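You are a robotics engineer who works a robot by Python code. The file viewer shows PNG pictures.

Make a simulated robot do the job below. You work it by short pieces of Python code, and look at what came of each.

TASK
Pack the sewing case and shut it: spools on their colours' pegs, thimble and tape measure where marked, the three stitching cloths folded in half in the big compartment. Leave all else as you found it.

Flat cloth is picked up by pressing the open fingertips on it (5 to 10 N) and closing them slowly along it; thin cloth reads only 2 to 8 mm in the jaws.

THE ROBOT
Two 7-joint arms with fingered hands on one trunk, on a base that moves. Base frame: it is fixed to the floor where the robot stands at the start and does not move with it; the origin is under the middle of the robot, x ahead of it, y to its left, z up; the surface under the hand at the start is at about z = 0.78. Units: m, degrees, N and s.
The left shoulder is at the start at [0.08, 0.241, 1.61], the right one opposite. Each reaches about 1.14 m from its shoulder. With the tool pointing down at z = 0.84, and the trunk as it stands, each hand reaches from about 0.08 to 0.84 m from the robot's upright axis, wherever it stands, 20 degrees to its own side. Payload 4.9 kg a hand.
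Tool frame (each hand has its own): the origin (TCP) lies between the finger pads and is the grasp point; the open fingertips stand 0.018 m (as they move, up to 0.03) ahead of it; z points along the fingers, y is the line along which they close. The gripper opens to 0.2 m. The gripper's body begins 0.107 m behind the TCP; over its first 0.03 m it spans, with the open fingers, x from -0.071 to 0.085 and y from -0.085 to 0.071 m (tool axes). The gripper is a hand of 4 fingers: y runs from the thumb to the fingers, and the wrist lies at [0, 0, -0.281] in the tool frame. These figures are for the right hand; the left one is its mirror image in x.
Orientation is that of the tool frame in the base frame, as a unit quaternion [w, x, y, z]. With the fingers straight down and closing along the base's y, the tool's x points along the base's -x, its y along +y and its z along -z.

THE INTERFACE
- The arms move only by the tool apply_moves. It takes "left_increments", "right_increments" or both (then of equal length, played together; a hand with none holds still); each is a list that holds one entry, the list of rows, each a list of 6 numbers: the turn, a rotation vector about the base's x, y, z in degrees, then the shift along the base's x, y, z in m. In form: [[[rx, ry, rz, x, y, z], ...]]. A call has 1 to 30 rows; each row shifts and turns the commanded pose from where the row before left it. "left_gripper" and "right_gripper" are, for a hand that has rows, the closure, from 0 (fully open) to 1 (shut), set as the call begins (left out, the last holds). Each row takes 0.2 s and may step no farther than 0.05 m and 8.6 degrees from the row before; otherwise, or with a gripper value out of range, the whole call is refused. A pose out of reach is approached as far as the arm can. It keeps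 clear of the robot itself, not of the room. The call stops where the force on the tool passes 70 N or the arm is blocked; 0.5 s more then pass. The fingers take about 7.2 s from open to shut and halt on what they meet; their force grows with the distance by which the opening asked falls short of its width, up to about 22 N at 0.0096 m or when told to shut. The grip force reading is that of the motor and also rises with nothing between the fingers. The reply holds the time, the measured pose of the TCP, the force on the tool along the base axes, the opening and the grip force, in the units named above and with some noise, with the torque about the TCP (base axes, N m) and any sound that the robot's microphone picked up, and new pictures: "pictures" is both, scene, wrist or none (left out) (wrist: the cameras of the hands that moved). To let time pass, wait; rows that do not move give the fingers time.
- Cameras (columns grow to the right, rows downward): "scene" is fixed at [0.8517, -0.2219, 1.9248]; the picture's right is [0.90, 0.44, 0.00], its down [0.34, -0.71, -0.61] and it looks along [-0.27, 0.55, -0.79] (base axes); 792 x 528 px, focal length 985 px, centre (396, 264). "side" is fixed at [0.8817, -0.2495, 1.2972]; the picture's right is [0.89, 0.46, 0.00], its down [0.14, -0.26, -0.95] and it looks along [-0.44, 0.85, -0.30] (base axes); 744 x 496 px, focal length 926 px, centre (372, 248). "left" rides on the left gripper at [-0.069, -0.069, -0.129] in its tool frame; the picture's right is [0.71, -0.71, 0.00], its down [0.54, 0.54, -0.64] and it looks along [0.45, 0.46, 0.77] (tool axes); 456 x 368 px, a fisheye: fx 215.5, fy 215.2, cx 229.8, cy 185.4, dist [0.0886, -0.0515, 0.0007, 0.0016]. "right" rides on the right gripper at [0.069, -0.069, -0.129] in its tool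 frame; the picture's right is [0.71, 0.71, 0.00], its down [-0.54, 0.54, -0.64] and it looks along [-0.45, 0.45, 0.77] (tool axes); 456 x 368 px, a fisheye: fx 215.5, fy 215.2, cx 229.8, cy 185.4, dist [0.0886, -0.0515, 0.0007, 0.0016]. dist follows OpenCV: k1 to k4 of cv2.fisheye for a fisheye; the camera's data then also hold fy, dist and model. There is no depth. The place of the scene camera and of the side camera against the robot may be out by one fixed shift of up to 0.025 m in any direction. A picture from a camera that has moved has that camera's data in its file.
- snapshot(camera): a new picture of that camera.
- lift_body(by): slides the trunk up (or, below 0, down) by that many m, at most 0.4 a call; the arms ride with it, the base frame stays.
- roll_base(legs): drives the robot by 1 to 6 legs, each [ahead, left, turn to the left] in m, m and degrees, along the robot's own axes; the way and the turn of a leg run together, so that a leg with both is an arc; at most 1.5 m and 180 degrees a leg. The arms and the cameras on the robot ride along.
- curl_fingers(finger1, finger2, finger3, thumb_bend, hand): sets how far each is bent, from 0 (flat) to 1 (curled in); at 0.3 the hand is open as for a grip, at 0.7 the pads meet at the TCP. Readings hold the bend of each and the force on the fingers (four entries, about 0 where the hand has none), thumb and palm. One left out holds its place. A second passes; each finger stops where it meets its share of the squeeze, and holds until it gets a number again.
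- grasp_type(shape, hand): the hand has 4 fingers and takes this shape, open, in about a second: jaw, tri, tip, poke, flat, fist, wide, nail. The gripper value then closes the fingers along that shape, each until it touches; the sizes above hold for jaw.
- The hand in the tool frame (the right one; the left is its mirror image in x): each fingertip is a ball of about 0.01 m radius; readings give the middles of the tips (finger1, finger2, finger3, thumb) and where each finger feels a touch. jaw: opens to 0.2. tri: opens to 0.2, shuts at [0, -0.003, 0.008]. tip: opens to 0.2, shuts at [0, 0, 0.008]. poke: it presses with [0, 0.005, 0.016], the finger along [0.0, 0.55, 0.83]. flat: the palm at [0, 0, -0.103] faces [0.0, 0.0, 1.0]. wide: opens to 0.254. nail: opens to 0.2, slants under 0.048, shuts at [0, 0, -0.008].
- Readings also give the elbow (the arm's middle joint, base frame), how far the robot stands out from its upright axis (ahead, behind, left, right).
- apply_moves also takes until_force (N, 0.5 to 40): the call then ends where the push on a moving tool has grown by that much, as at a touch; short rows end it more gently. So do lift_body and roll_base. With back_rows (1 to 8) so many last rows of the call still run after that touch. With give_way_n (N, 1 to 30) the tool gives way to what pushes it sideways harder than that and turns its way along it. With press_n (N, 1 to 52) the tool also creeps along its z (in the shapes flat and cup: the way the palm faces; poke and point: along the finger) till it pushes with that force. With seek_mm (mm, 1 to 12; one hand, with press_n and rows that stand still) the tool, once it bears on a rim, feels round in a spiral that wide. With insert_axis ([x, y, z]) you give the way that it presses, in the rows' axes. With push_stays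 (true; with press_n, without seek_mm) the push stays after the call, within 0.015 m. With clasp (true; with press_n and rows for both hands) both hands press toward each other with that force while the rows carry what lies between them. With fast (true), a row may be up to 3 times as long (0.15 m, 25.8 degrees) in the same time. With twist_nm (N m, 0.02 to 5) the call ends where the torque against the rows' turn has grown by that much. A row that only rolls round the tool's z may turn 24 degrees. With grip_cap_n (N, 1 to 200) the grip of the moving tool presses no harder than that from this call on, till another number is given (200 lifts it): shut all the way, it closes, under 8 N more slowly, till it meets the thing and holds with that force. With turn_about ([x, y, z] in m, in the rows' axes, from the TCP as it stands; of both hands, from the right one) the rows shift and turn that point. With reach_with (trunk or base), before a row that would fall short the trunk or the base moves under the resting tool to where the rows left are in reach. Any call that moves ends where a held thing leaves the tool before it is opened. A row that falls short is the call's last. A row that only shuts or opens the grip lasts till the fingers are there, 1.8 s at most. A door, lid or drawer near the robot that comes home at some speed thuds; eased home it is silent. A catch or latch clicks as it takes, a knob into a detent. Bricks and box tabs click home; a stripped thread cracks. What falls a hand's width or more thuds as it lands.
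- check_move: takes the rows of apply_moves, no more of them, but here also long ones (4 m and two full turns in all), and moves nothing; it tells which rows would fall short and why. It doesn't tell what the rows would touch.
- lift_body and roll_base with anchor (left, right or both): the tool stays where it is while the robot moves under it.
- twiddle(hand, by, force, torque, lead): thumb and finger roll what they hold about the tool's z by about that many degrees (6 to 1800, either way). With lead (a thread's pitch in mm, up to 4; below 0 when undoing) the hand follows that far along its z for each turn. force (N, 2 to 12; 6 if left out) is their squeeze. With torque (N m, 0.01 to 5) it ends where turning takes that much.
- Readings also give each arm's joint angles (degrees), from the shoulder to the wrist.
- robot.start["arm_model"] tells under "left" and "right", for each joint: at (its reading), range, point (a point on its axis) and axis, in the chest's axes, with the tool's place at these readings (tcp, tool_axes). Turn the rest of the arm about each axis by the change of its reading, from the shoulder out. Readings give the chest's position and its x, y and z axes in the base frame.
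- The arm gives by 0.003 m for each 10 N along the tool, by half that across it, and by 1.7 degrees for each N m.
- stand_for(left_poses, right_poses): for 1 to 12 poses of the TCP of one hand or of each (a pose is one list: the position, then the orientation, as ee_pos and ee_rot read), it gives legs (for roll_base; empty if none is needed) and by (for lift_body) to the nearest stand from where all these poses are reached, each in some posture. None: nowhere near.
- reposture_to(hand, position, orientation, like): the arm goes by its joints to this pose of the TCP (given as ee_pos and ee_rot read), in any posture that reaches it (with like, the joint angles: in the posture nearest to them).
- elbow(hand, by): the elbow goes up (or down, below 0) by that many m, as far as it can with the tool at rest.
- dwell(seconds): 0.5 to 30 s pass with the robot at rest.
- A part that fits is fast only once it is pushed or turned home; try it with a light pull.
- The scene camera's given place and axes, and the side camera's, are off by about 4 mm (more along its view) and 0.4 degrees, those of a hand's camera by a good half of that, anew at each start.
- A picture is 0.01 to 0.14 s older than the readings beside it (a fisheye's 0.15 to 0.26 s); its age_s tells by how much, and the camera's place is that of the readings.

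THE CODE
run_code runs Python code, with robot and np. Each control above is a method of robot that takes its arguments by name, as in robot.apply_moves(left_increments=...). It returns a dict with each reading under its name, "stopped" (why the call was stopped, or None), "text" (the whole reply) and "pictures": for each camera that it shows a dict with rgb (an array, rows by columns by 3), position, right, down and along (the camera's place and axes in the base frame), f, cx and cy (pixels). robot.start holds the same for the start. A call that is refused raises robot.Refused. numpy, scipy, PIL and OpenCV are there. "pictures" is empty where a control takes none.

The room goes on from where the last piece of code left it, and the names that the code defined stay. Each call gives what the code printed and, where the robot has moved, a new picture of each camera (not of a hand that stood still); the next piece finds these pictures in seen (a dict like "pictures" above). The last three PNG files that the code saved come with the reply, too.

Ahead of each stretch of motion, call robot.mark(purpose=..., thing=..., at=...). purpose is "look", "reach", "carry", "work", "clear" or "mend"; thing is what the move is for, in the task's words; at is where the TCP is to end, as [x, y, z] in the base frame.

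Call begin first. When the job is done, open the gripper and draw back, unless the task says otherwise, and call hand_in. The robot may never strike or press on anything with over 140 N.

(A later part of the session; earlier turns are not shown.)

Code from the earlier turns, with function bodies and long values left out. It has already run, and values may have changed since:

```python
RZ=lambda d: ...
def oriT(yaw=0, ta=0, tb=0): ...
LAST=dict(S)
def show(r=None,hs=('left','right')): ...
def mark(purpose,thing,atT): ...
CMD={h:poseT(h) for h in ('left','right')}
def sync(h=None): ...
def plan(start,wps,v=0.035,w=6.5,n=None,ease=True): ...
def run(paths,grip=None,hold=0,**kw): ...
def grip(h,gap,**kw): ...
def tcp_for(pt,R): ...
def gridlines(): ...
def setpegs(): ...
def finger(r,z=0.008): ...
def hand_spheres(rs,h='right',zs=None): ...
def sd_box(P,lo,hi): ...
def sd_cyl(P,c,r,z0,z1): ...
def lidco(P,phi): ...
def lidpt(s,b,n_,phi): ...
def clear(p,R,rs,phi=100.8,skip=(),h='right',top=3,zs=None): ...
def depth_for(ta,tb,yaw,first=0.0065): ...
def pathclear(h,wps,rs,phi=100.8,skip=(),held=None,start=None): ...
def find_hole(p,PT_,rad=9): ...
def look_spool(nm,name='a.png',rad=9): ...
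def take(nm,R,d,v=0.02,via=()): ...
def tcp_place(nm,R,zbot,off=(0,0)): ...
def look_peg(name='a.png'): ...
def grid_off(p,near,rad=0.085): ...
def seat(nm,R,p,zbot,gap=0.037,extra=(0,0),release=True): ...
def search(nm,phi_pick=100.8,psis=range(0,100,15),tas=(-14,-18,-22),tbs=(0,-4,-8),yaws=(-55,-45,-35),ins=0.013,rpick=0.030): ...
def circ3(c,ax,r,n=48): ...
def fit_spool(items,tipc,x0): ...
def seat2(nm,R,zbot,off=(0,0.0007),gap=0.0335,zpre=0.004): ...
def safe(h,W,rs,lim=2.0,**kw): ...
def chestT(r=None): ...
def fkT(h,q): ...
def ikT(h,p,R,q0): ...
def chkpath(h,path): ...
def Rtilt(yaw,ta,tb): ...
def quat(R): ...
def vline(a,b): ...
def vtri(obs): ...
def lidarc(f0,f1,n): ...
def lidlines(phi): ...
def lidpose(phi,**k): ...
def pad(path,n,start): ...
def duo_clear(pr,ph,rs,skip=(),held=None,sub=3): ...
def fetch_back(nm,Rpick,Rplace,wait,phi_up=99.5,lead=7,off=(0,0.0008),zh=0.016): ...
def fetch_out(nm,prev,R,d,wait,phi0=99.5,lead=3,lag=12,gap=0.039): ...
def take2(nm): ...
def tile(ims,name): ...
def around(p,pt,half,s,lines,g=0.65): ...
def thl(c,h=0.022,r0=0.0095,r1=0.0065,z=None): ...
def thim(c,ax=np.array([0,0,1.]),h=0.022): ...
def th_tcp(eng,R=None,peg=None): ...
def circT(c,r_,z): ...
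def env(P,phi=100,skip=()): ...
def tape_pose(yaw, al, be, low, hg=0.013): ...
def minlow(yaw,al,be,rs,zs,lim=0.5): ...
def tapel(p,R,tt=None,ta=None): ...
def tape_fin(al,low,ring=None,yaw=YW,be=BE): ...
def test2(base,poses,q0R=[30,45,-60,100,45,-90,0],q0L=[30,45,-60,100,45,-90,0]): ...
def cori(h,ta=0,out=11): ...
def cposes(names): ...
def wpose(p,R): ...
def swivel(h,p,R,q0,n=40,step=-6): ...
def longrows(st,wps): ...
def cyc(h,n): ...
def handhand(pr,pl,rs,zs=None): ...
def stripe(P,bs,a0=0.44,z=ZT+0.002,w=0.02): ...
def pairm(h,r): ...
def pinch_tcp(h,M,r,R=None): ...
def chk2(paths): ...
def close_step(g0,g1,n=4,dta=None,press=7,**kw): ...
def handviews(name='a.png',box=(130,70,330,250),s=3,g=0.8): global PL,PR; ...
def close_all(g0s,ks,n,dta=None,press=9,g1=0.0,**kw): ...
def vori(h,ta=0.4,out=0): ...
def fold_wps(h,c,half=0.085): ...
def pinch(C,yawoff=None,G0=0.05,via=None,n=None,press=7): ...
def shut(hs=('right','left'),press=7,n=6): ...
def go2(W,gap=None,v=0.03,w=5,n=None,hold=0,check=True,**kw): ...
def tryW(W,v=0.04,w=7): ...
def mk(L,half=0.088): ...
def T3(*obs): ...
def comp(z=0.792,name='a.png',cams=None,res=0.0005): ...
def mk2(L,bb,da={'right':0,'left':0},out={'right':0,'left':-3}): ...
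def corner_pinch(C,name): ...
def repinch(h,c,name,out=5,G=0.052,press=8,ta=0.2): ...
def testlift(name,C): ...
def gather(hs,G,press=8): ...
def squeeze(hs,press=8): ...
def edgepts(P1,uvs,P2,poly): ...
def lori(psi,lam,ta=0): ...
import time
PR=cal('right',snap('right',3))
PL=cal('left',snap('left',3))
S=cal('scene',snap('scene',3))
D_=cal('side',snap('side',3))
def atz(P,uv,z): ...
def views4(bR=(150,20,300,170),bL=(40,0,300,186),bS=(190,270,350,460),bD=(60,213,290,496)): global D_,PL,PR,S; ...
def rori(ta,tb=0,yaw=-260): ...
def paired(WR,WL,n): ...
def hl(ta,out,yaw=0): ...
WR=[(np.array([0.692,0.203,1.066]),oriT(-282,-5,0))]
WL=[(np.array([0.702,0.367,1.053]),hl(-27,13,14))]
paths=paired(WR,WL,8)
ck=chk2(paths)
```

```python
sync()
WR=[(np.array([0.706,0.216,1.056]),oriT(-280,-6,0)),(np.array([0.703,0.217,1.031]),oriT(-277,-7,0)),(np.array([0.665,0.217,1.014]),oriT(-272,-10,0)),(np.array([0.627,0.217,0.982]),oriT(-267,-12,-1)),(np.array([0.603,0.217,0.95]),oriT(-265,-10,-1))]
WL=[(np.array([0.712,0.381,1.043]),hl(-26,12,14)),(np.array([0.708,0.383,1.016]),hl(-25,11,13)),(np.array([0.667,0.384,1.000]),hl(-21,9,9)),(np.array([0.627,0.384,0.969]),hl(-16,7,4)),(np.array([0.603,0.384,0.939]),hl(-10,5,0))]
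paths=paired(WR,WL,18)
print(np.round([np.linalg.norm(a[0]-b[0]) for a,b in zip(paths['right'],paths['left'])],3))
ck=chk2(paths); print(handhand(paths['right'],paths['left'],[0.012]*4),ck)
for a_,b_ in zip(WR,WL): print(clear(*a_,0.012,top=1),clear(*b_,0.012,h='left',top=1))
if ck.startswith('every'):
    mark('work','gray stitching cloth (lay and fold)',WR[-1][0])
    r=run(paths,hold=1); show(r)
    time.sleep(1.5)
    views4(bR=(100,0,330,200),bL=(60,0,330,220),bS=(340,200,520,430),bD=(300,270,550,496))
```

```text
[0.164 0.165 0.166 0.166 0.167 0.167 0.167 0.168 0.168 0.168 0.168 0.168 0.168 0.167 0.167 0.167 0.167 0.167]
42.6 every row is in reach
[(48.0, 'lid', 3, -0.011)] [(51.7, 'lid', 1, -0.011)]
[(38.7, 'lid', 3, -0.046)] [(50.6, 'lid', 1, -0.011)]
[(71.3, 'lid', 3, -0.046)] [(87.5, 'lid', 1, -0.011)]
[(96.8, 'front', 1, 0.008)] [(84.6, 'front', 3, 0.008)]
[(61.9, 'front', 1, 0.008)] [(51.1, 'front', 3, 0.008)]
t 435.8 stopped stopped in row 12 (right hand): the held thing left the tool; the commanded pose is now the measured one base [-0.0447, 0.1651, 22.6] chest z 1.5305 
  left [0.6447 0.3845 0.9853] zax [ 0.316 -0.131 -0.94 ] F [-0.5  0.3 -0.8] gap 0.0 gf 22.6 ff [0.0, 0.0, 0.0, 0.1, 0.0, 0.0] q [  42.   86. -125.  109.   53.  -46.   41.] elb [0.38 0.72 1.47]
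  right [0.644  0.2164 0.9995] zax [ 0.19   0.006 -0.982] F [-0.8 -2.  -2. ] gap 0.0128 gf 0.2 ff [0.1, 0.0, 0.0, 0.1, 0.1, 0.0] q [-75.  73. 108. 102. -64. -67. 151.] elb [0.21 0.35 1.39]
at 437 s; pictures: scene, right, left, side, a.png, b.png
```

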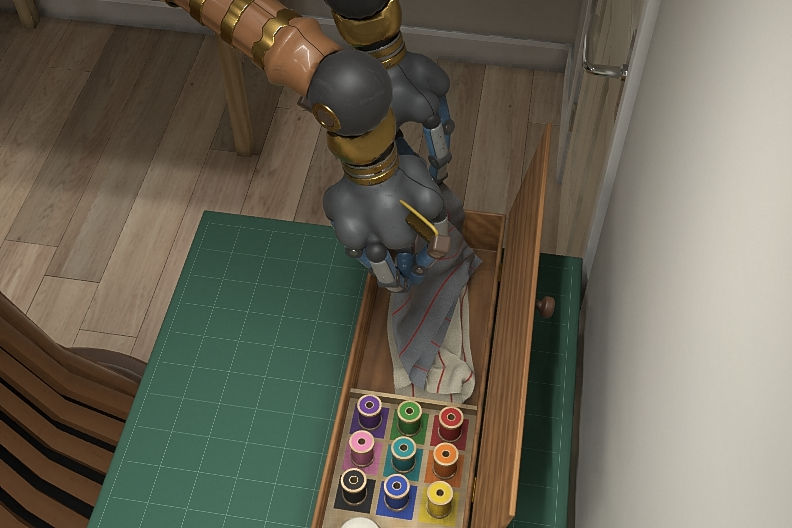

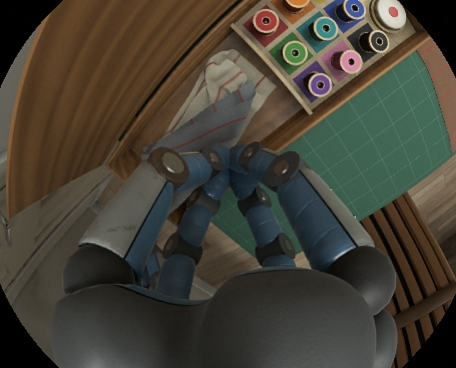

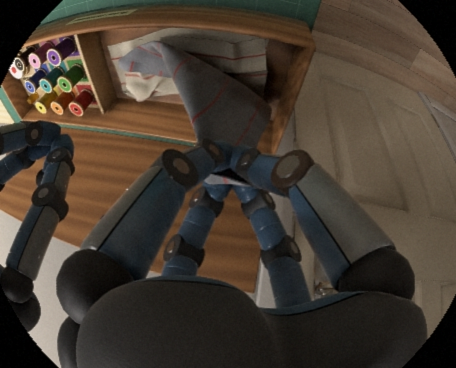

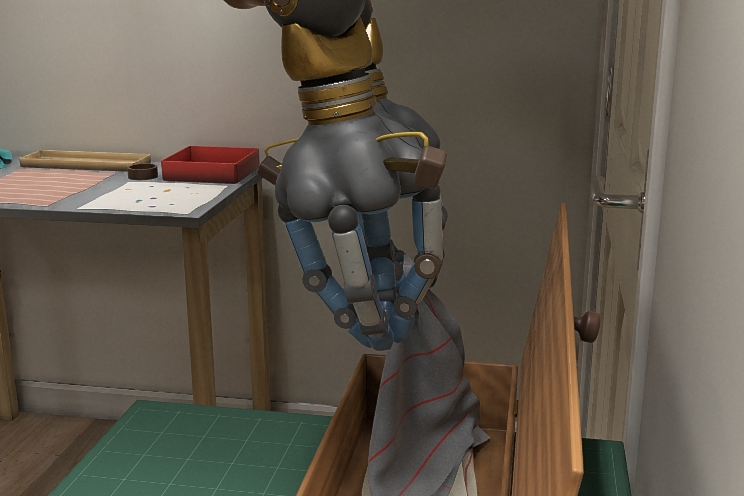

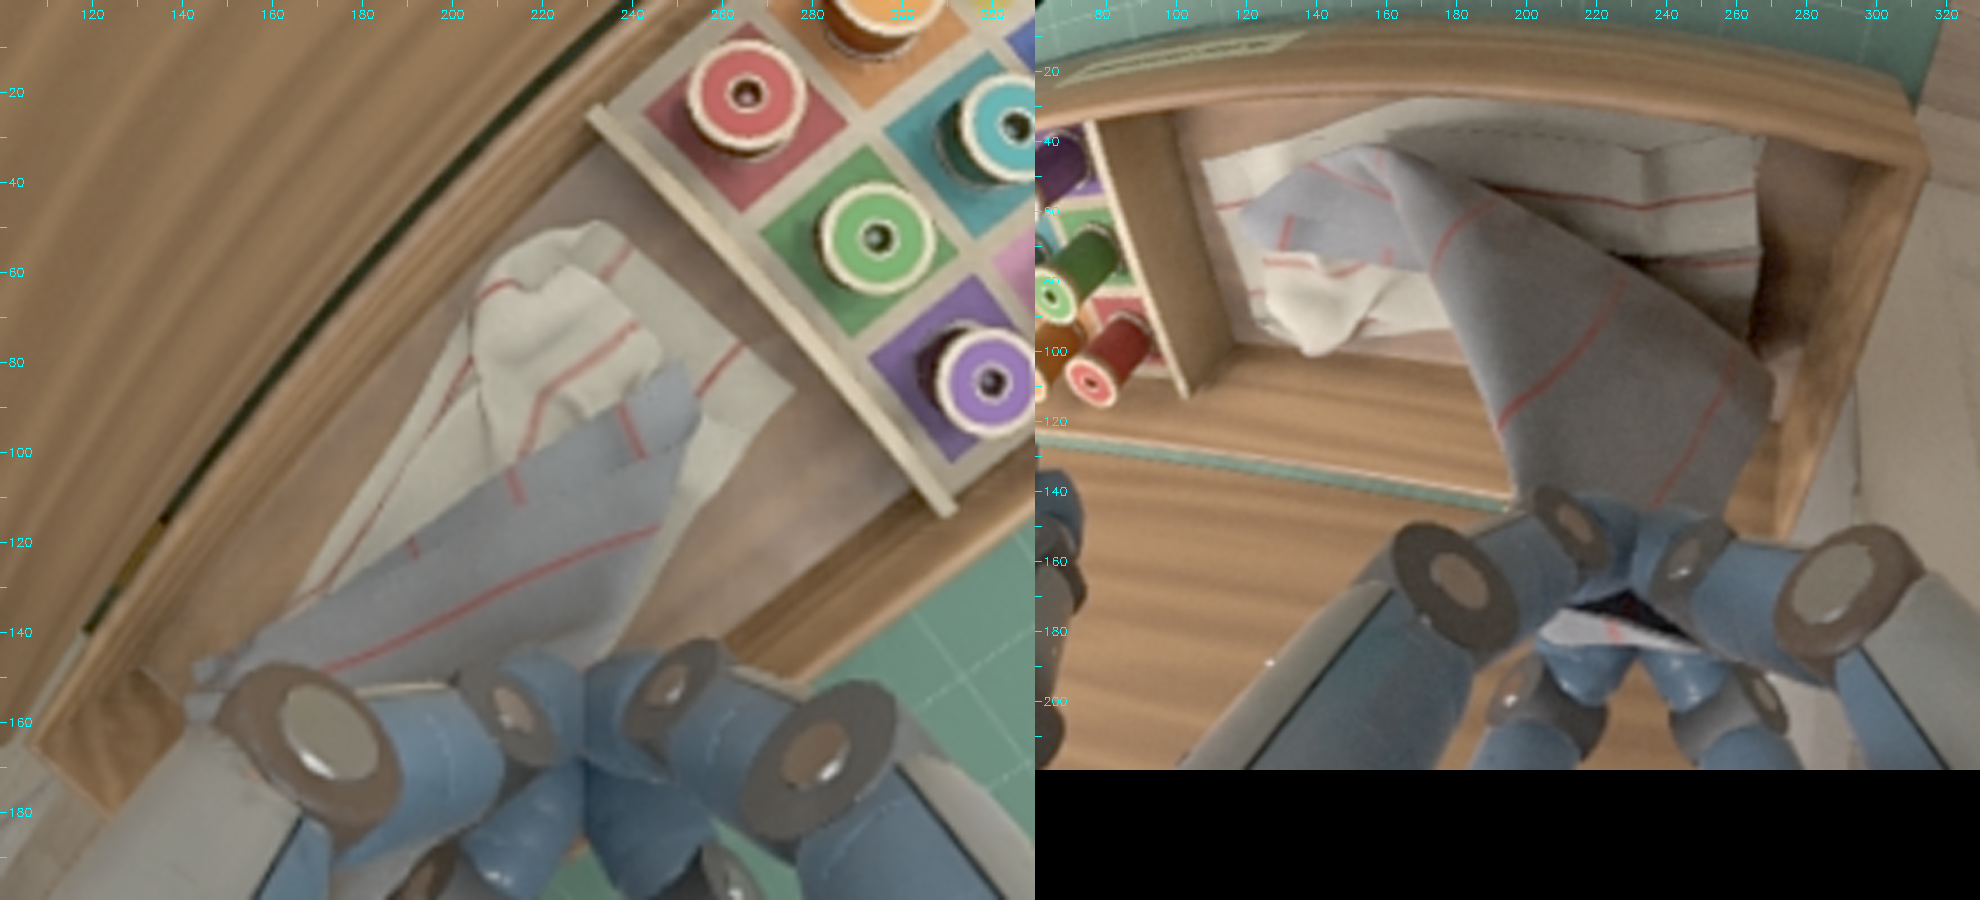

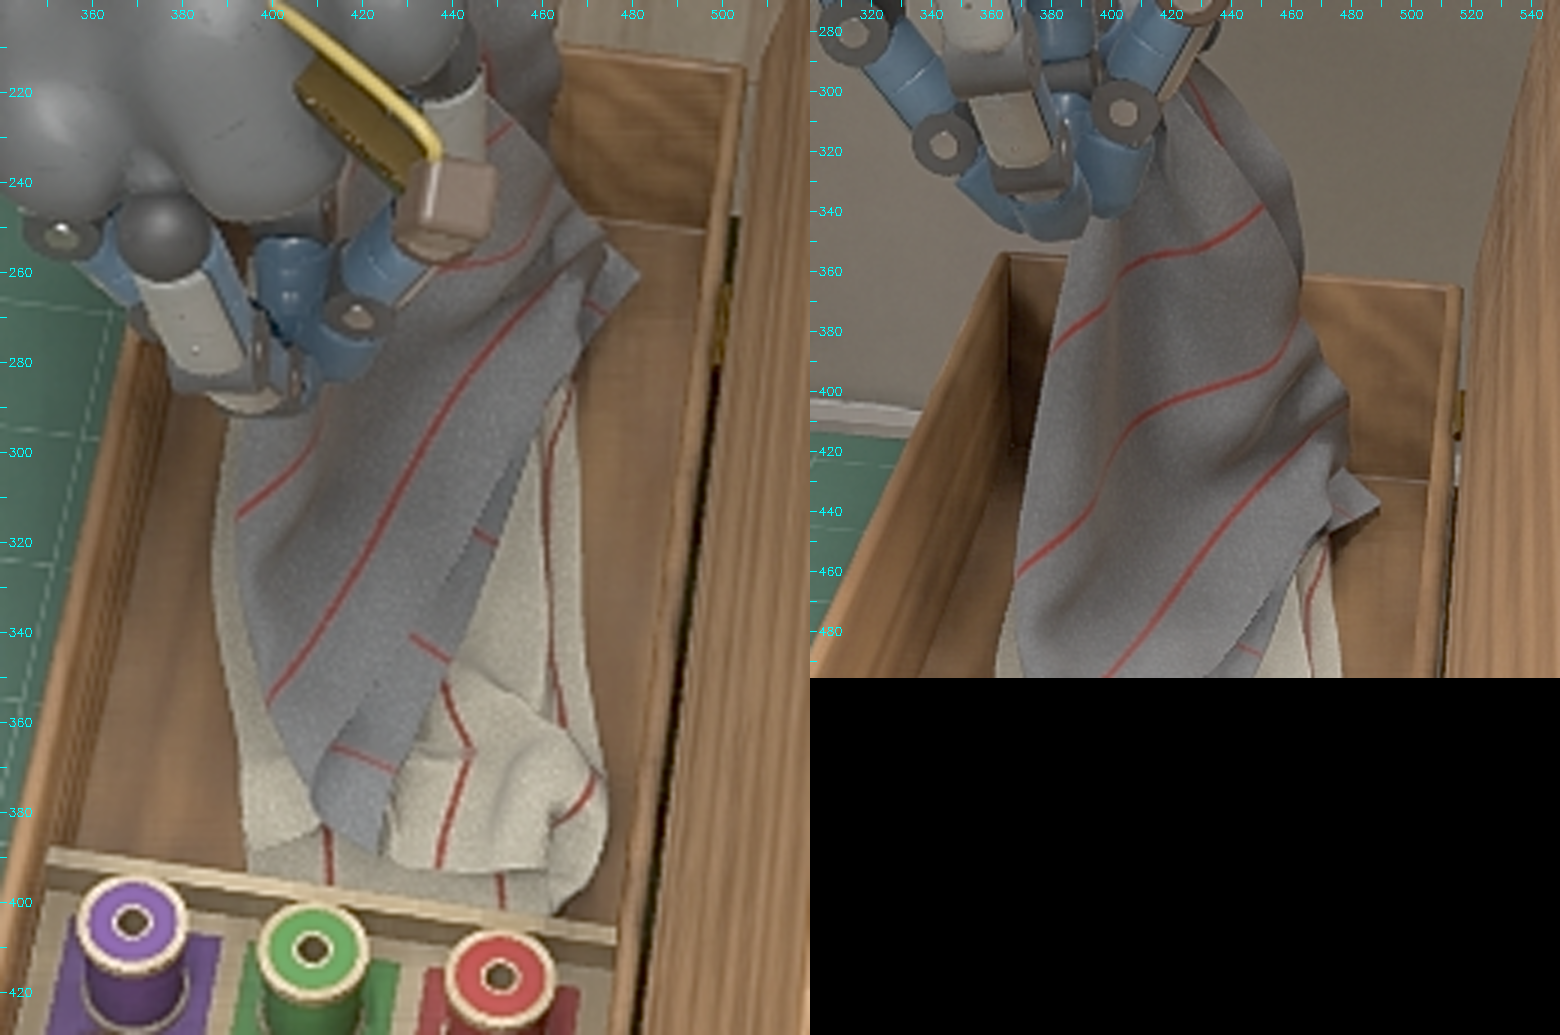

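```python
sync()
qR=np.array(LAST['right_joint angles']); qL=np.array(LAST['left_joint angles'])
def rori2(psi,lam,ta=0): return RZ(-psi)*cori('right',ta,lam)
apexL=np.array([0.63,0.33,1.21]); RLh=RZ(-70)*hl(0,-35)
WL=[(np.array([0.66,0.36,1.10]),RZ(-15)*hl(-12,-8)),(apexL,RLh)]
WR=[(np.array([0.60,0.14,1.05]),oriT(-240,-12,-5)),(np.array([0.54,0.04,1.08]),oriT(-180,-15,-15)),(np.array([0.50,0.02,1.08]),oriT(-120,-22,-25))]
paths={'left':plan(CMD['left'],WL,n=24),'right':plan(CMD['right'],WR,n=24)}
print(handhand(paths['right'],paths['left'],[0.03]*4),chk2(paths))
q=qL.copy()
for pp,R_ in paths['left']: q,e,er=ikT('left',pp,R_,q)
print('L',np.round(q),np.round(fkT('left',q)[2][3],2))
q=qR.copy()
for pp,R_ in paths['right']: q,e,er=ikT('right',pp,R_,q)
print('R',np.round(q),np.round(fkT('right',q)[2][3],2)); q1=q.copy()
RRp=rori2(45,57); pre=np.array([0.47,0.17,1.06])
for pp,R_ in plan(paths['right'][-1],[(pre,RRp)],n=10): q,e,er=ikT('right',pp,R_,q)
print('R in',np.round(q),e,np.round(fkT('right',q)[2][3],2))
q2,e,er=ikT('right',pre,RRp,[60,45,-120,120,10,-40,60]); print('R out',np.round(q2),e,np.round(fkT('right',q2)[2][3],2))
for s in np.linspace(0,1,9):
    p,R,pts=fkT('right',q1+(q2-q1)*s); print(np.round(p,2),np.round(R.apply([0,0,1]),2),np.round(pts[3],2))
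```

```text
46.4 every row is in reach
L [  37.   60.  -86.  128.   30. -112.  -49.] [0.37 0.65 1.31]
R [ -65.   64.  120.  141.  -23. -111.  -40.] [0.27 0.3  1.32]
R in [-95.  64. 143. 139.  23. -94. -57.] 0.0008761085746759063 [0.06 0.32 1.31]
R out [  85.   54. -143.  139.  -10.  -46.   93.] 0.004221451810718508 [ 0.19 -0.39  1.24]
[0.5  0.02 1.08] [ 0.36  0.41 -0.84] [0.27 0.3  1.32]
[ 0.68 -0.14  1.3 ] [ 0.78  0.05 -0.62] [0.39 0.23 1.33]
[ 0.71 -0.24  1.57] [ 0.94 -0.27 -0.2 ] [0.46 0.13 1.34]
[ 0.67 -0.21  1.8 ] [ 0.9  -0.35  0.25] [0.51 0.02 1.34]
[ 0.65 -0.06  1.88] [ 0.83 -0.16  0.54] [ 0.51 -0.09  1.34]
[0.68 0.09 1.8 ] [0.84 0.15 0.52] [ 0.48 -0.19  1.32]
[0.71 0.18 1.57] [0.89 0.4  0.23] [ 0.41 -0.29  1.29]
[0.65 0.18 1.29] [ 0.83  0.52 -0.2 ] [ 0.32 -0.36  1.26]
[0.47 0.17 1.06] [ 0.59  0.59 -0.54] [ 0.19 -0.39  1.24]
at 437 s; pictures: scene, side
```

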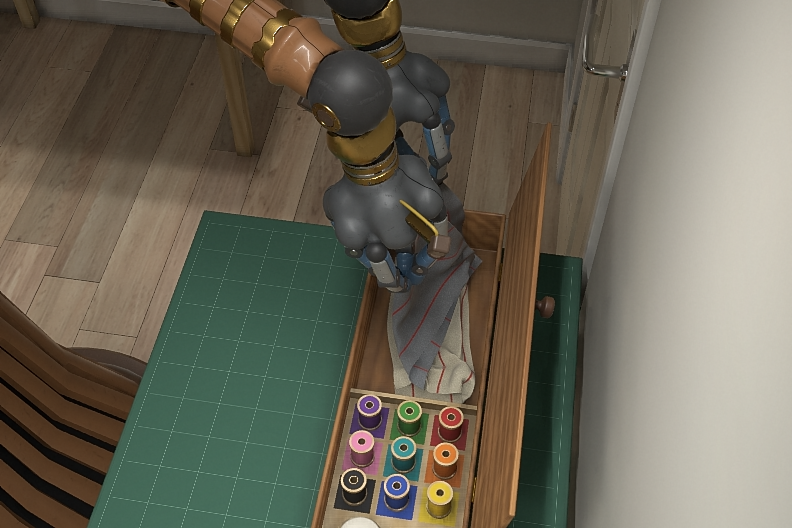

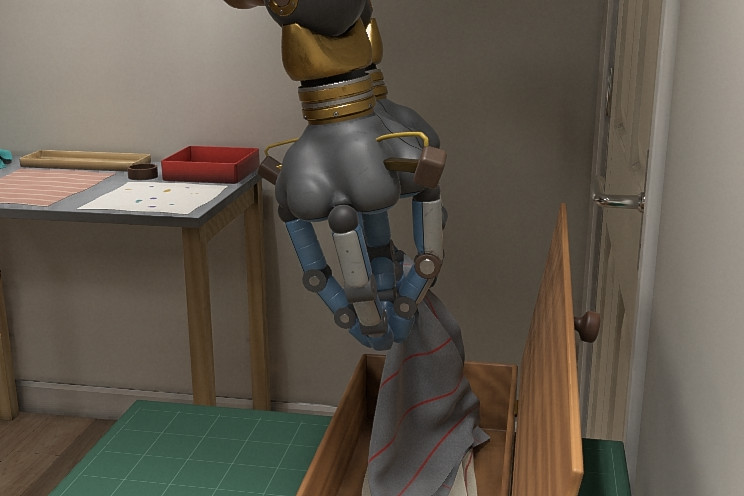

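```python
for endp,endR in [((0.49,-0.02,1.00),oriT(-85,-42,-22)),((0.50,0.03,1.00),oriT(-85,-42,-25)),((0.52,-0.05,0.98),oriT(-85,-45,-15))]:
    WR=[(np.array([0.60,0.15,1.03]),oriT(-235,-18,-4)),(np.array([0.55,0.06,1.02]),oriT(-160,-32,-12)),(np.array(endp),endR)]
    paths={'left':plan(CMD['left'],WL,n=28),'right':plan(CMD['right'],WR,n=28)}
    print(handhand(paths['right'],paths['left'],[0.04]*4),chk2(paths), min(clear(p,R,0.04,top=1)[0] for p,R in paths['right']))
    q=qR.copy()
    for pp,R_ in paths['right']: q,e,er=ikT('right',pp,R_,q)
    print('R',np.round(q),np.round(fkT('right',q)[2][3],2))
    for q0 in ([0,20,0,130,0,-90,0],[30,25,-50,130,20,-80,30]):
        q2,e,er=ikT('right',*WR[-1],q0); print('   ',np.round(q2),round(e,1),np.round(fkT('right',q2)[2][3],2))
```

```text
36.5 every row is in reach (76.5, 'lid', 3, -0.049)
R [ -69.   58.  144.  136.   15. -100.  -84.] [0.22 0.28 1.27]
    [  4. -33.  10. 136.  32. -64. -13.] 0.0 [-0.1  -0.07  1.13]
    [ 42. -33. -12. 136.  32. -75. -33.] 0.0 [-0.06  0.07  1.13]
36.5 every row is in reach (76.5, 'lid', 3, -0.049)
R [-80.  58. 144. 135.  18. -94. -76.] [0.16 0.3  1.26]
    [ -3. -32.   8. 135.  28. -60.  -6.] 0.0 [-0.09 -0.1   1.13]
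    [ 43. -34. -19. 135.  29. -73. -31.] 0.0 [-0.06  0.08  1.14]
36.7 every row is in reach (76.6, 'lid', 3, -0.049)
R [-74.  54. 143. 132.  18. -89. -82.] [0.19 0.27 1.24]
    [ -0. -31.  12. 132.  25. -58. -12.] 0.0 [-0.09 -0.09  1.13]
    [ 30. -30.  -6. 132.  27. -65. -28.] 0.0 [-0.07  0.02  1.12]
at 437 s; pictures: scene, side
```

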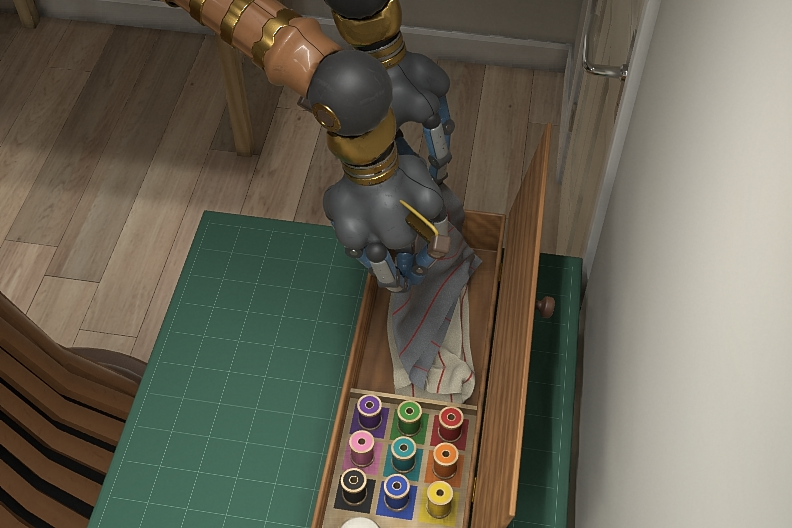

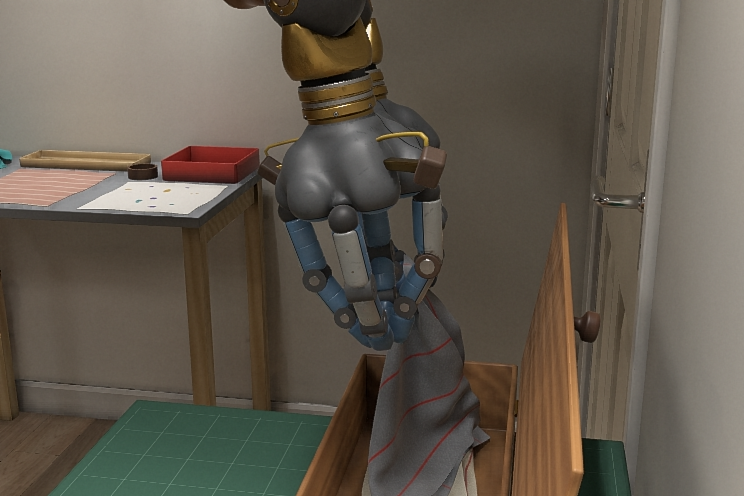

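```python
sync()
WR=[(np.array([0.63,0.13,1.02]),oriT(-225,-16,-4)),(np.array([0.635,0.04,1.01]),oriT(-160,-20,-5)),(np.array([0.66,-0.04,1.00]),oriT(-90,-25,-6))]
paths={'left':plan(CMD['left'],WL,n=27),'right':plan(CMD['right'],WR,n=27)}
ck=chk2(paths)
print(handhand(paths['right'],paths['left'],[0.04]*4),ck, min(clear(p,R,0.04,top=1)[0] for p,R in paths['right']), min(clear(p,R,0.012,top=1,h='left')[0] for p,R in paths['left']))
q=qR.copy()
for pp,R_ in paths['right']: q,e,er=ikT('right',pp,R_,q)
print('R',np.round(q),np.round(fkT('right',q)[2][3],2))
for q0 in ([-30,20,60,100,-30,-80,-30],[0,0,0,100,0,-90,0],[30,25,-50,100,20,-80,30]):
    q2,e,er=ikT('right',*WR[-1],q0); print('   ',np.round(q2),round(e,1),np.round(fkT('right',q2)[2][3],2))
if ck.startswith('every'):
    mark('mend','gray stitching cloth (lift it to take a second corner)',apexL)
    r=run(paths,{'right':0.06},hold=1); show(r)
```

```text
38.7 every row is in reach (67.9, 'lid', 1, -0.011) (104.8, 'lid', 2, -0.011)
R [-71.  20.  91. 118.  -7. -95. -20.] [0.18 0.08 1.11]
    [-13.   2.  21. 118.   6. -95.   0.] 0.0 [ 0.16 -0.06  1.08]
    [  3.   2.   4. 118.   6. -95.   1.] 0.0 [ 0.16 -0.06  1.08]
    [ 17.   2. -11. 118.   6. -95.   1.] 0.0 [ 0.16 -0.06  1.08]
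t 444.0 stopped None base [-0.0447, 0.1651, 22.6] chest z 1.5318 
  left [0.6297 0.3306 1.21  ] zax [ 0.536  0.195 -0.821] F [ 1.  -1.3  0.1] gap 0.0 gf 22.2 ff [0.0, 0.1, 0.0, 0.0, 0.0, 0.0] q [  29.  108. -115.  128.   56.  -76.  -12.] elb [0.43 0.63 1.65]
  right [ 0.6602 -0.0399  1.0006] zax [ 0.421  0.103 -0.901] F [-0.7 -0.9 -2. ] gap 0.0611 gf 0.2 ff [0.0, 0.1, 0.0, 0.1, 0.1, 0.1] q [-70.  11.  84. 118.  -0. -95. -10.] elb [0.16 0.01 1.09]
at 444 s; pictures: scene, right, left, side
```

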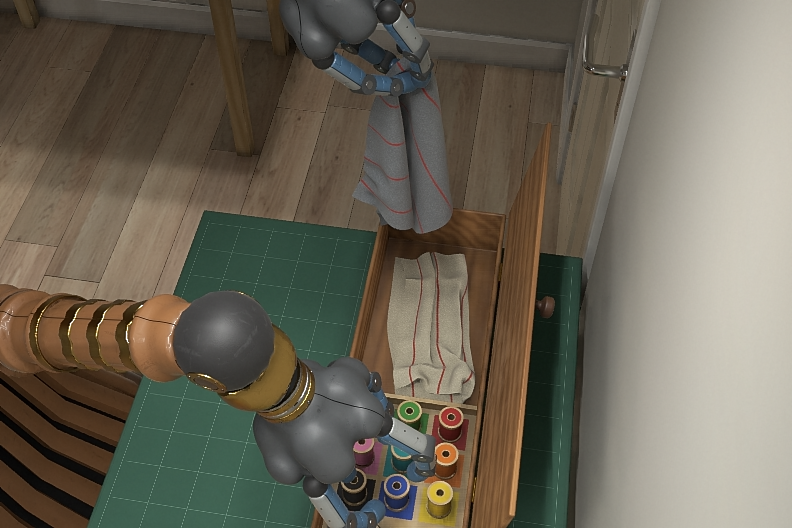

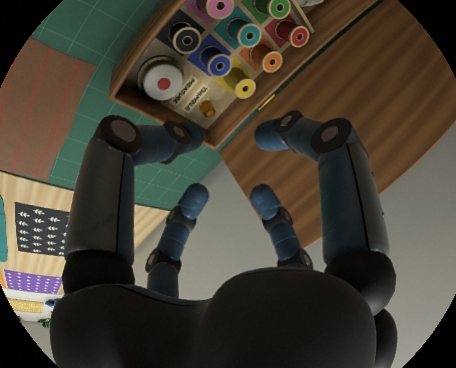

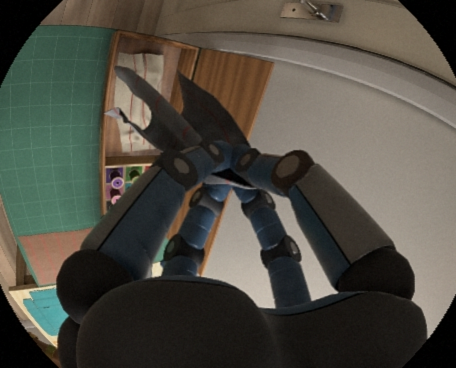

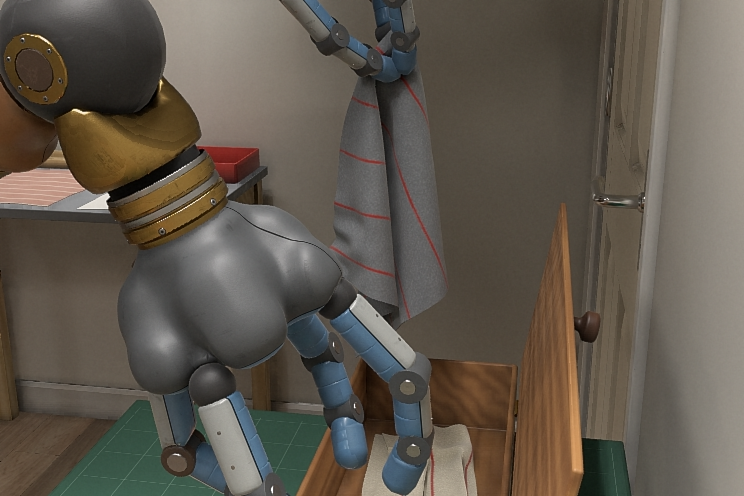

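```python
time.sleep(2.5)
views4(bR=(100,0,330,200),bL=(80,40,280,200),bS=(330,60,480,250),bD=(300,40,480,340))
```

```text
at 445 s; pictures: a.png, b.png
```

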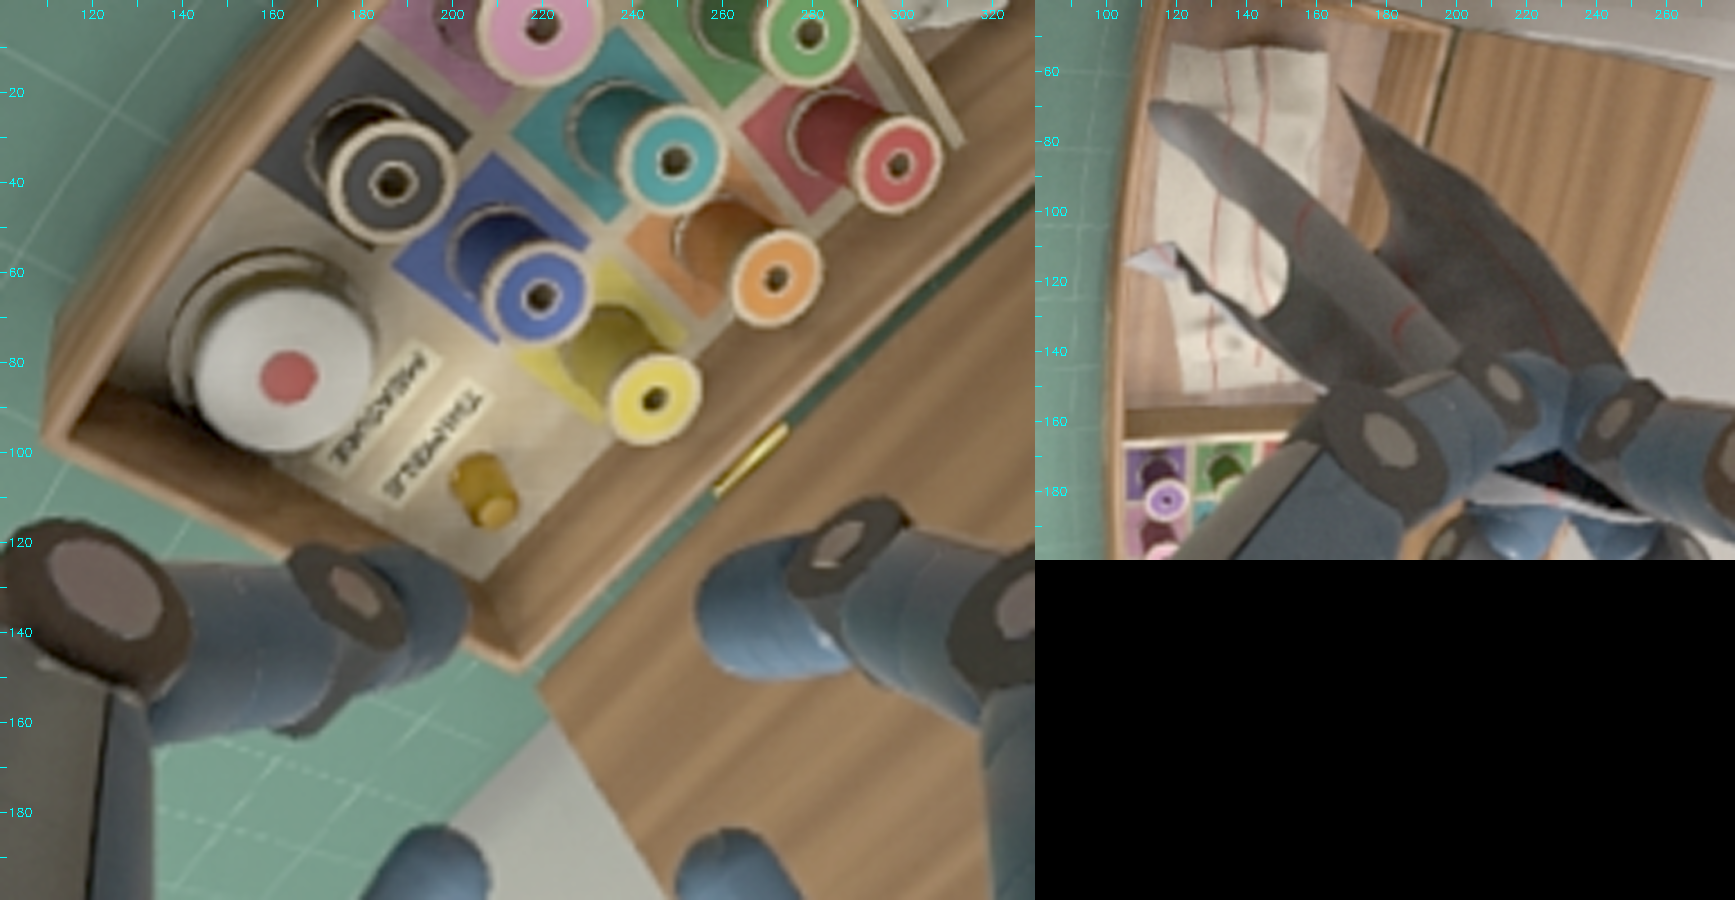

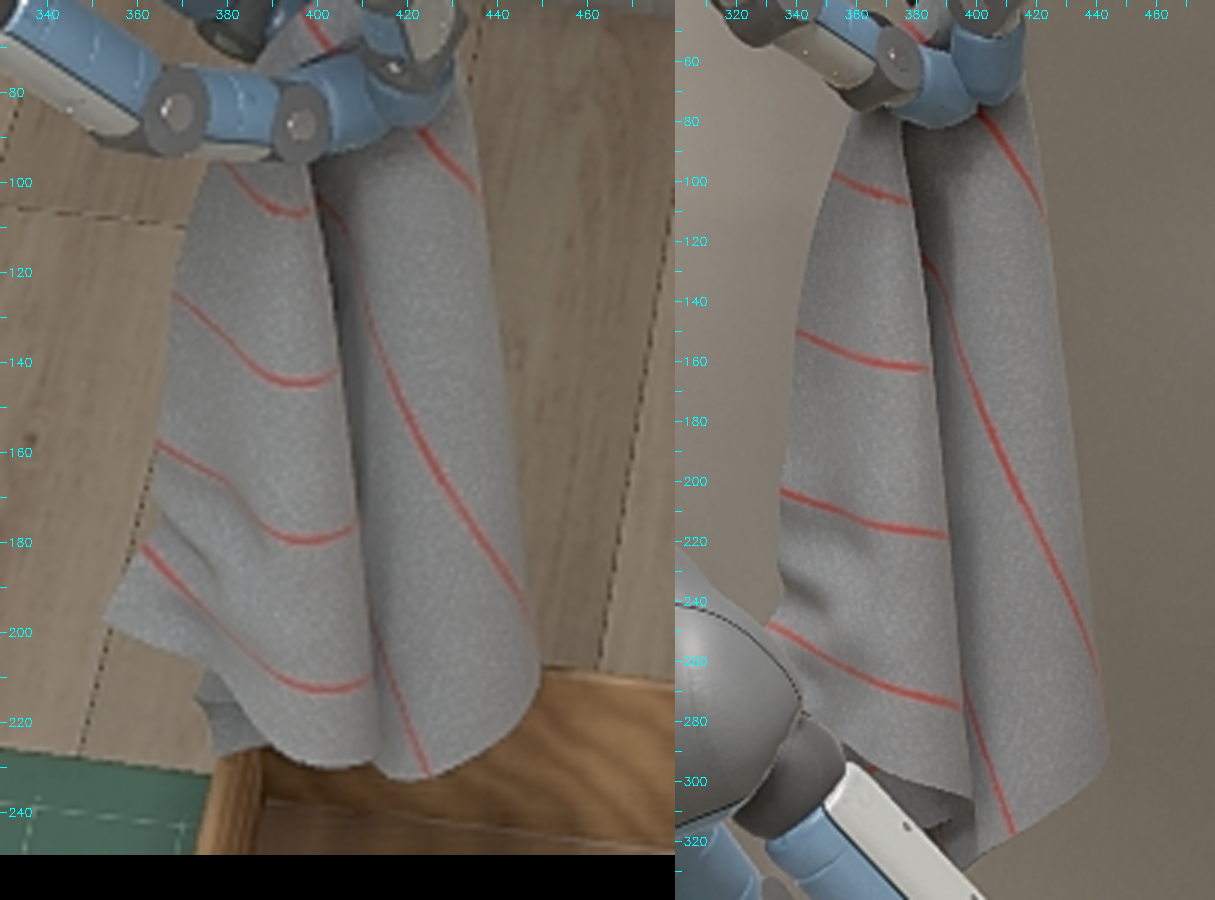

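```python
print('corner'); T3((S,(352.5,197.5)),(PL,(105.5,114.5)))
print('s1 end'); T3((S,(360.5,180.5)),(D_,(330,247)),(PL,(118,108.5)))
print('s2 end'); T3((S,(364,157.5)),(D_,(334,203)))
print('s3 end'); T3((S,(368,124.5)),(D_,(339.5,149.5)))
print('stripe1'); edgepts(S,[(366,187),(373,195),(381,203),(390,210),(400,212.5),(411,211)],D_,[(330,247),(340,252),(352,259),(365,266),(380,271.5),(394,275)])
print('stripe2'); edgepts(S,[(372,162),(380,168),(388,176),(397,179.5),(408,177)],D_,[(334,203),(345,207),(357,211),(368,214.5),(380,217),(390,218)])
print('far-left corner'); 
for z in (0.97,0.99,1.01): print(np.round(atz(PL,(166,64),z),3))
print('lobe'); T3((S,(376.5,227)),(PL,(112,70)))
```

```text
corner
[0.566  0.3119 1.0069] [[-0.2  0. ]
 [ 0.2 -0. ]]
s1 end
[0.5762 0.3249 1.0276] [[ 1.3 -1. ]
 [ 0.9  0.6]
 [-1.9  0.8]]
s2 end
[0.5813 0.3188 1.0738] [[ 0. -0.]
 [-0.  0.]]
s3 end
[0.5864 0.3239 1.1241] [[-0.   0. ]
 [ 0.1 -0. ]]
stripe1
(366, 187) [0.5839 0.3115 1.03  ] 0.0
(373, 195) [0.5945 0.3006 1.0294] 0.0
(381, 203) [0.606  0.2912 1.0275] 0.0
(390, 210) [0.6181 0.2847 1.0244] 0.0
(400, 212.5) [0.63   0.2866 1.0197] 0.0
(411, 211) [0.6419 0.2964 1.0135] 0.0
stripe2
(372, 162) [0.5916 0.315  1.0718] 0.0
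(380, 168) [0.6025 0.3076 1.0711] 0.0
(388, 176) [0.6141 0.2961 1.0717] 0.0
(397, 179.5) [0.6252 0.2937 1.0701] 0.0
(408, 177) [0.6367 0.3033 1.0661] 0.0
far-left corner
[0.653 0.39  0.97 ]
[0.646 0.391 0.99 ]
[0.639 0.391 1.01 ]
lobe
[0.5838 0.3639 0.8908] [[-1.   0.2]
 [ 0.8 -0.2]]
at 445 s; pictures: none, as the robot has not moved
```

```python
sync()
qR=np.array(LAST['right_joint angles']); qL=np.array(LAST['left_joint angles'])
apex2=np.array([0.625,0.33,1.20]); RL2=hl(-6,-29,3)
pin=apex2+RZ(73).apply([-0.037,-0.029,-0.181]); RRp=rori2(62,62); ax=RRp.apply([0,0,1]); pre=pin-0.11*ax
print(pin,ax,pre)
paths={'left':plan(CMD['left'],[(apex2,RL2)],n=16),'right':plan(CMD['right'],[(np.array([0.60,0.08,1.04]),rori2(55,50)),(pre,RRp)],n=16)}
print(handhand(paths['right'],paths['left'],[0.04]*4),chk2(paths))
q=qL.copy()
for pp,R_ in paths['left']: q,e,er=ikT('left',pp,R_,q)
print('L',np.round(q),np.round(fkT('left',q)[2][3],2))
q=qR.copy()
for pp,R_ in paths['right']:
    q,e,er=ikT('right',pp,R_,q); print('R',np.round(q),np.round(fkT('right',q)[2][3],2))
q2,e,er=ikT('right',pre,RRp,[40,35,-100,120,10,-50,60]); print('R out',np.round(q2),e,np.round(fkT('right',q2)[2][3],2))
for s in np.linspace(0,1,9):
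    p,R,pts=fkT('right',qR+(q2-qR)*s); print(np.round(p,2),np.round(R.apply([0,0,1]),2),np.round(pts[3],2))
```

```text
[0.6419 0.2861 1.019 ] [ 0.7796  0.4145 -0.4695] [0.5562 0.2405 1.0706]
58.7 every row is in reach
L [  22.   85.  -97.  105.   70. -112.   34.] [0.47 0.59 1.49]
R [-46.   1.  53. 119.   7. -94.   1.] [ 0.15 -0.06  1.08]
R [-15.  -1.  21. 121.  10. -92.   5.] [ 0.14 -0.07  1.08]
R [ -4.  -4.  10. 123.  13. -89.   7.] [ 0.12 -0.07  1.08]
R [ -1.  -6.   6. 125.  16. -86.   9.] [ 0.1  -0.07  1.08]
R [ -0.  -8.   5. 127.  19. -83.  11.] [ 0.08 -0.07  1.08]
R [ -1. -11.   4. 128.  21. -79.  13.] [ 0.06 -0.07  1.08]
R [ -1. -13.   4. 129.  23. -74.  15.] [ 0.05 -0.07  1.09]
R [ -2. -15.   3. 130.  24. -69.  17.] [ 0.03 -0.08  1.09]
R [ -4. -17.   0. 131.  21. -66.  20.] [ 0.02 -0.08  1.09]
R [ -4. -18.  -3. 131.  17. -63.  23.] [ 0.01 -0.08  1.09]
R [ -5. -19.  -6. 132.  13. -59.  27.] [-0.   -0.08  1.1 ]
R [ -5. -20.  -9. 132.   9. -56.  31.] [-0.01 -0.08  1.1 ]
R [ -5. -20. -13. 131.   4. -53.  35.] [-0.01 -0.08  1.1 ]
R [ -5. -21. -17. 131.  -2. -51.  40.] [-0.01 -0.07  1.1 ]
R [ -5. -20. -20. 130.  -6. -49.  43.] [-0.01 -0.07  1.1 ]
R [ -5. -20. -22. 129.  -8. -48.  45.] [-0.01 -0.07  1.1 ]
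R out [  68.   39. -131.  129.  -23.  -64.  106.] 0.001016881308724102 [ 0.25 -0.28  1.17]
[ 0.66 -0.04  1.  ] [ 0.42  0.1  -0.9 ] [0.17 0.01 1.09]
[0.72 0.04 1.09] [ 0.58  0.14 -0.8 ] [0.2  0.03 1.1 ]
[0.77 0.1  1.2 ] [ 0.73  0.16 -0.66] [0.25 0.03 1.12]
[0.79 0.16 1.3 ] [ 0.85  0.17 -0.5 ] [0.29 0.02 1.13]
[0.79 0.2  1.36] [ 0.92  0.2  -0.34] [ 0.32 -0.02  1.14]
[0.76 0.25 1.37] [ 0.94  0.25 -0.24] [ 0.34 -0.08  1.15]
[0.72 0.27 1.32] [ 0.92  0.31 -0.22] [ 0.34 -0.14  1.16]
[0.66 0.27 1.21] [ 0.88  0.37 -0.31] [ 0.31 -0.21  1.16]
[0.56 0.24 1.07] [ 0.78  0.41 -0.47] [ 0.25 -0.28  1.17]
at 445 s; pictures: scene, side
```

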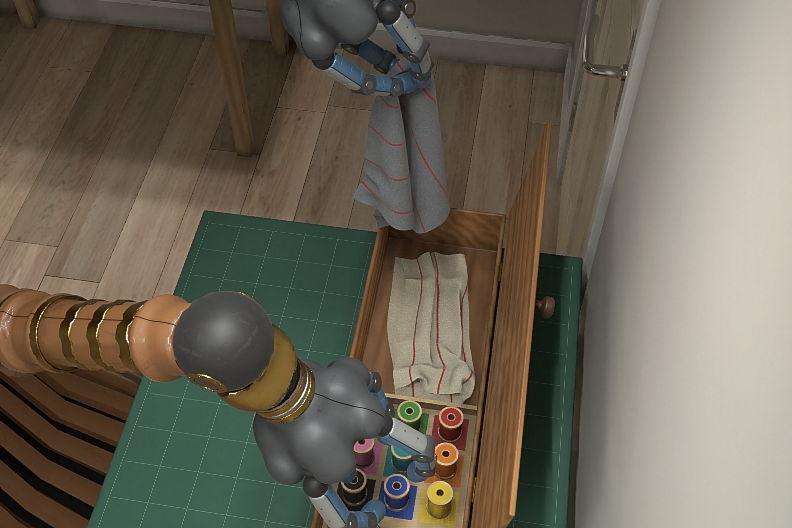

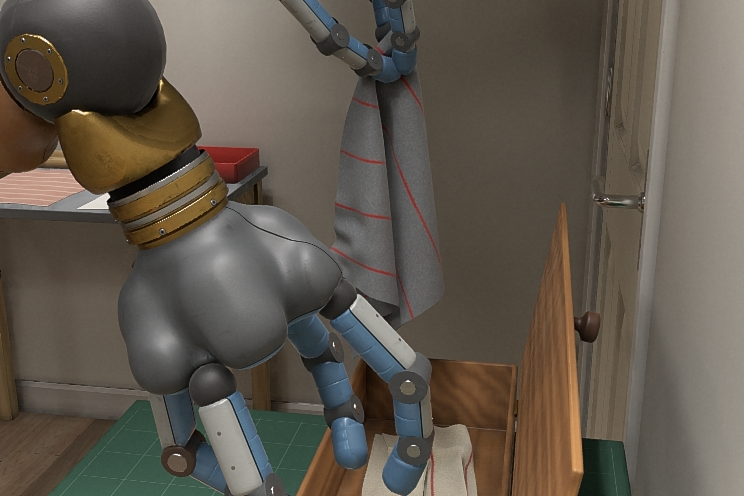

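```python
mark('mend','gray stitching cloth (second corner)',pre)
r=run(paths,hold=2); show(r)
time.sleep(2.8)
views4(bR=(130,0,330,190),bL=(80,20,300,200),bS=(330,60,490,280),bD=(300,40,490,370))
```

```text
t 449.6 stopped None base [-0.0447, 0.1651, 22.6] chest z 1.5306 
  left [0.6246 0.3298 1.1998] zax [ 0.102  0.491 -0.865] F [ 1.9 -1.6 -0.3] gap 0.0 gf 22.5 ff [0.0, 0.1, 0.0, 0.0, 0.0, 0.1] q [  19.   97. -107.  105.   81. -100.   38.] elb [0.48 0.57 1.57]
  right [0.5556 0.2401 1.0706] zax [ 0.781  0.412 -0.47 ] F [ 0.1  0.6 -3.4] gap 0.0609 gf 0.0 ff [0.0, 0.0, 0.1, 0.1, 0.1, 0.1] q [-100.   72.  136.  130.   23.  -63.  -53.] elb [0.02 0.35 1.36]
at 451 s; pictures: scene, right, left, side, a.png, b.png
```

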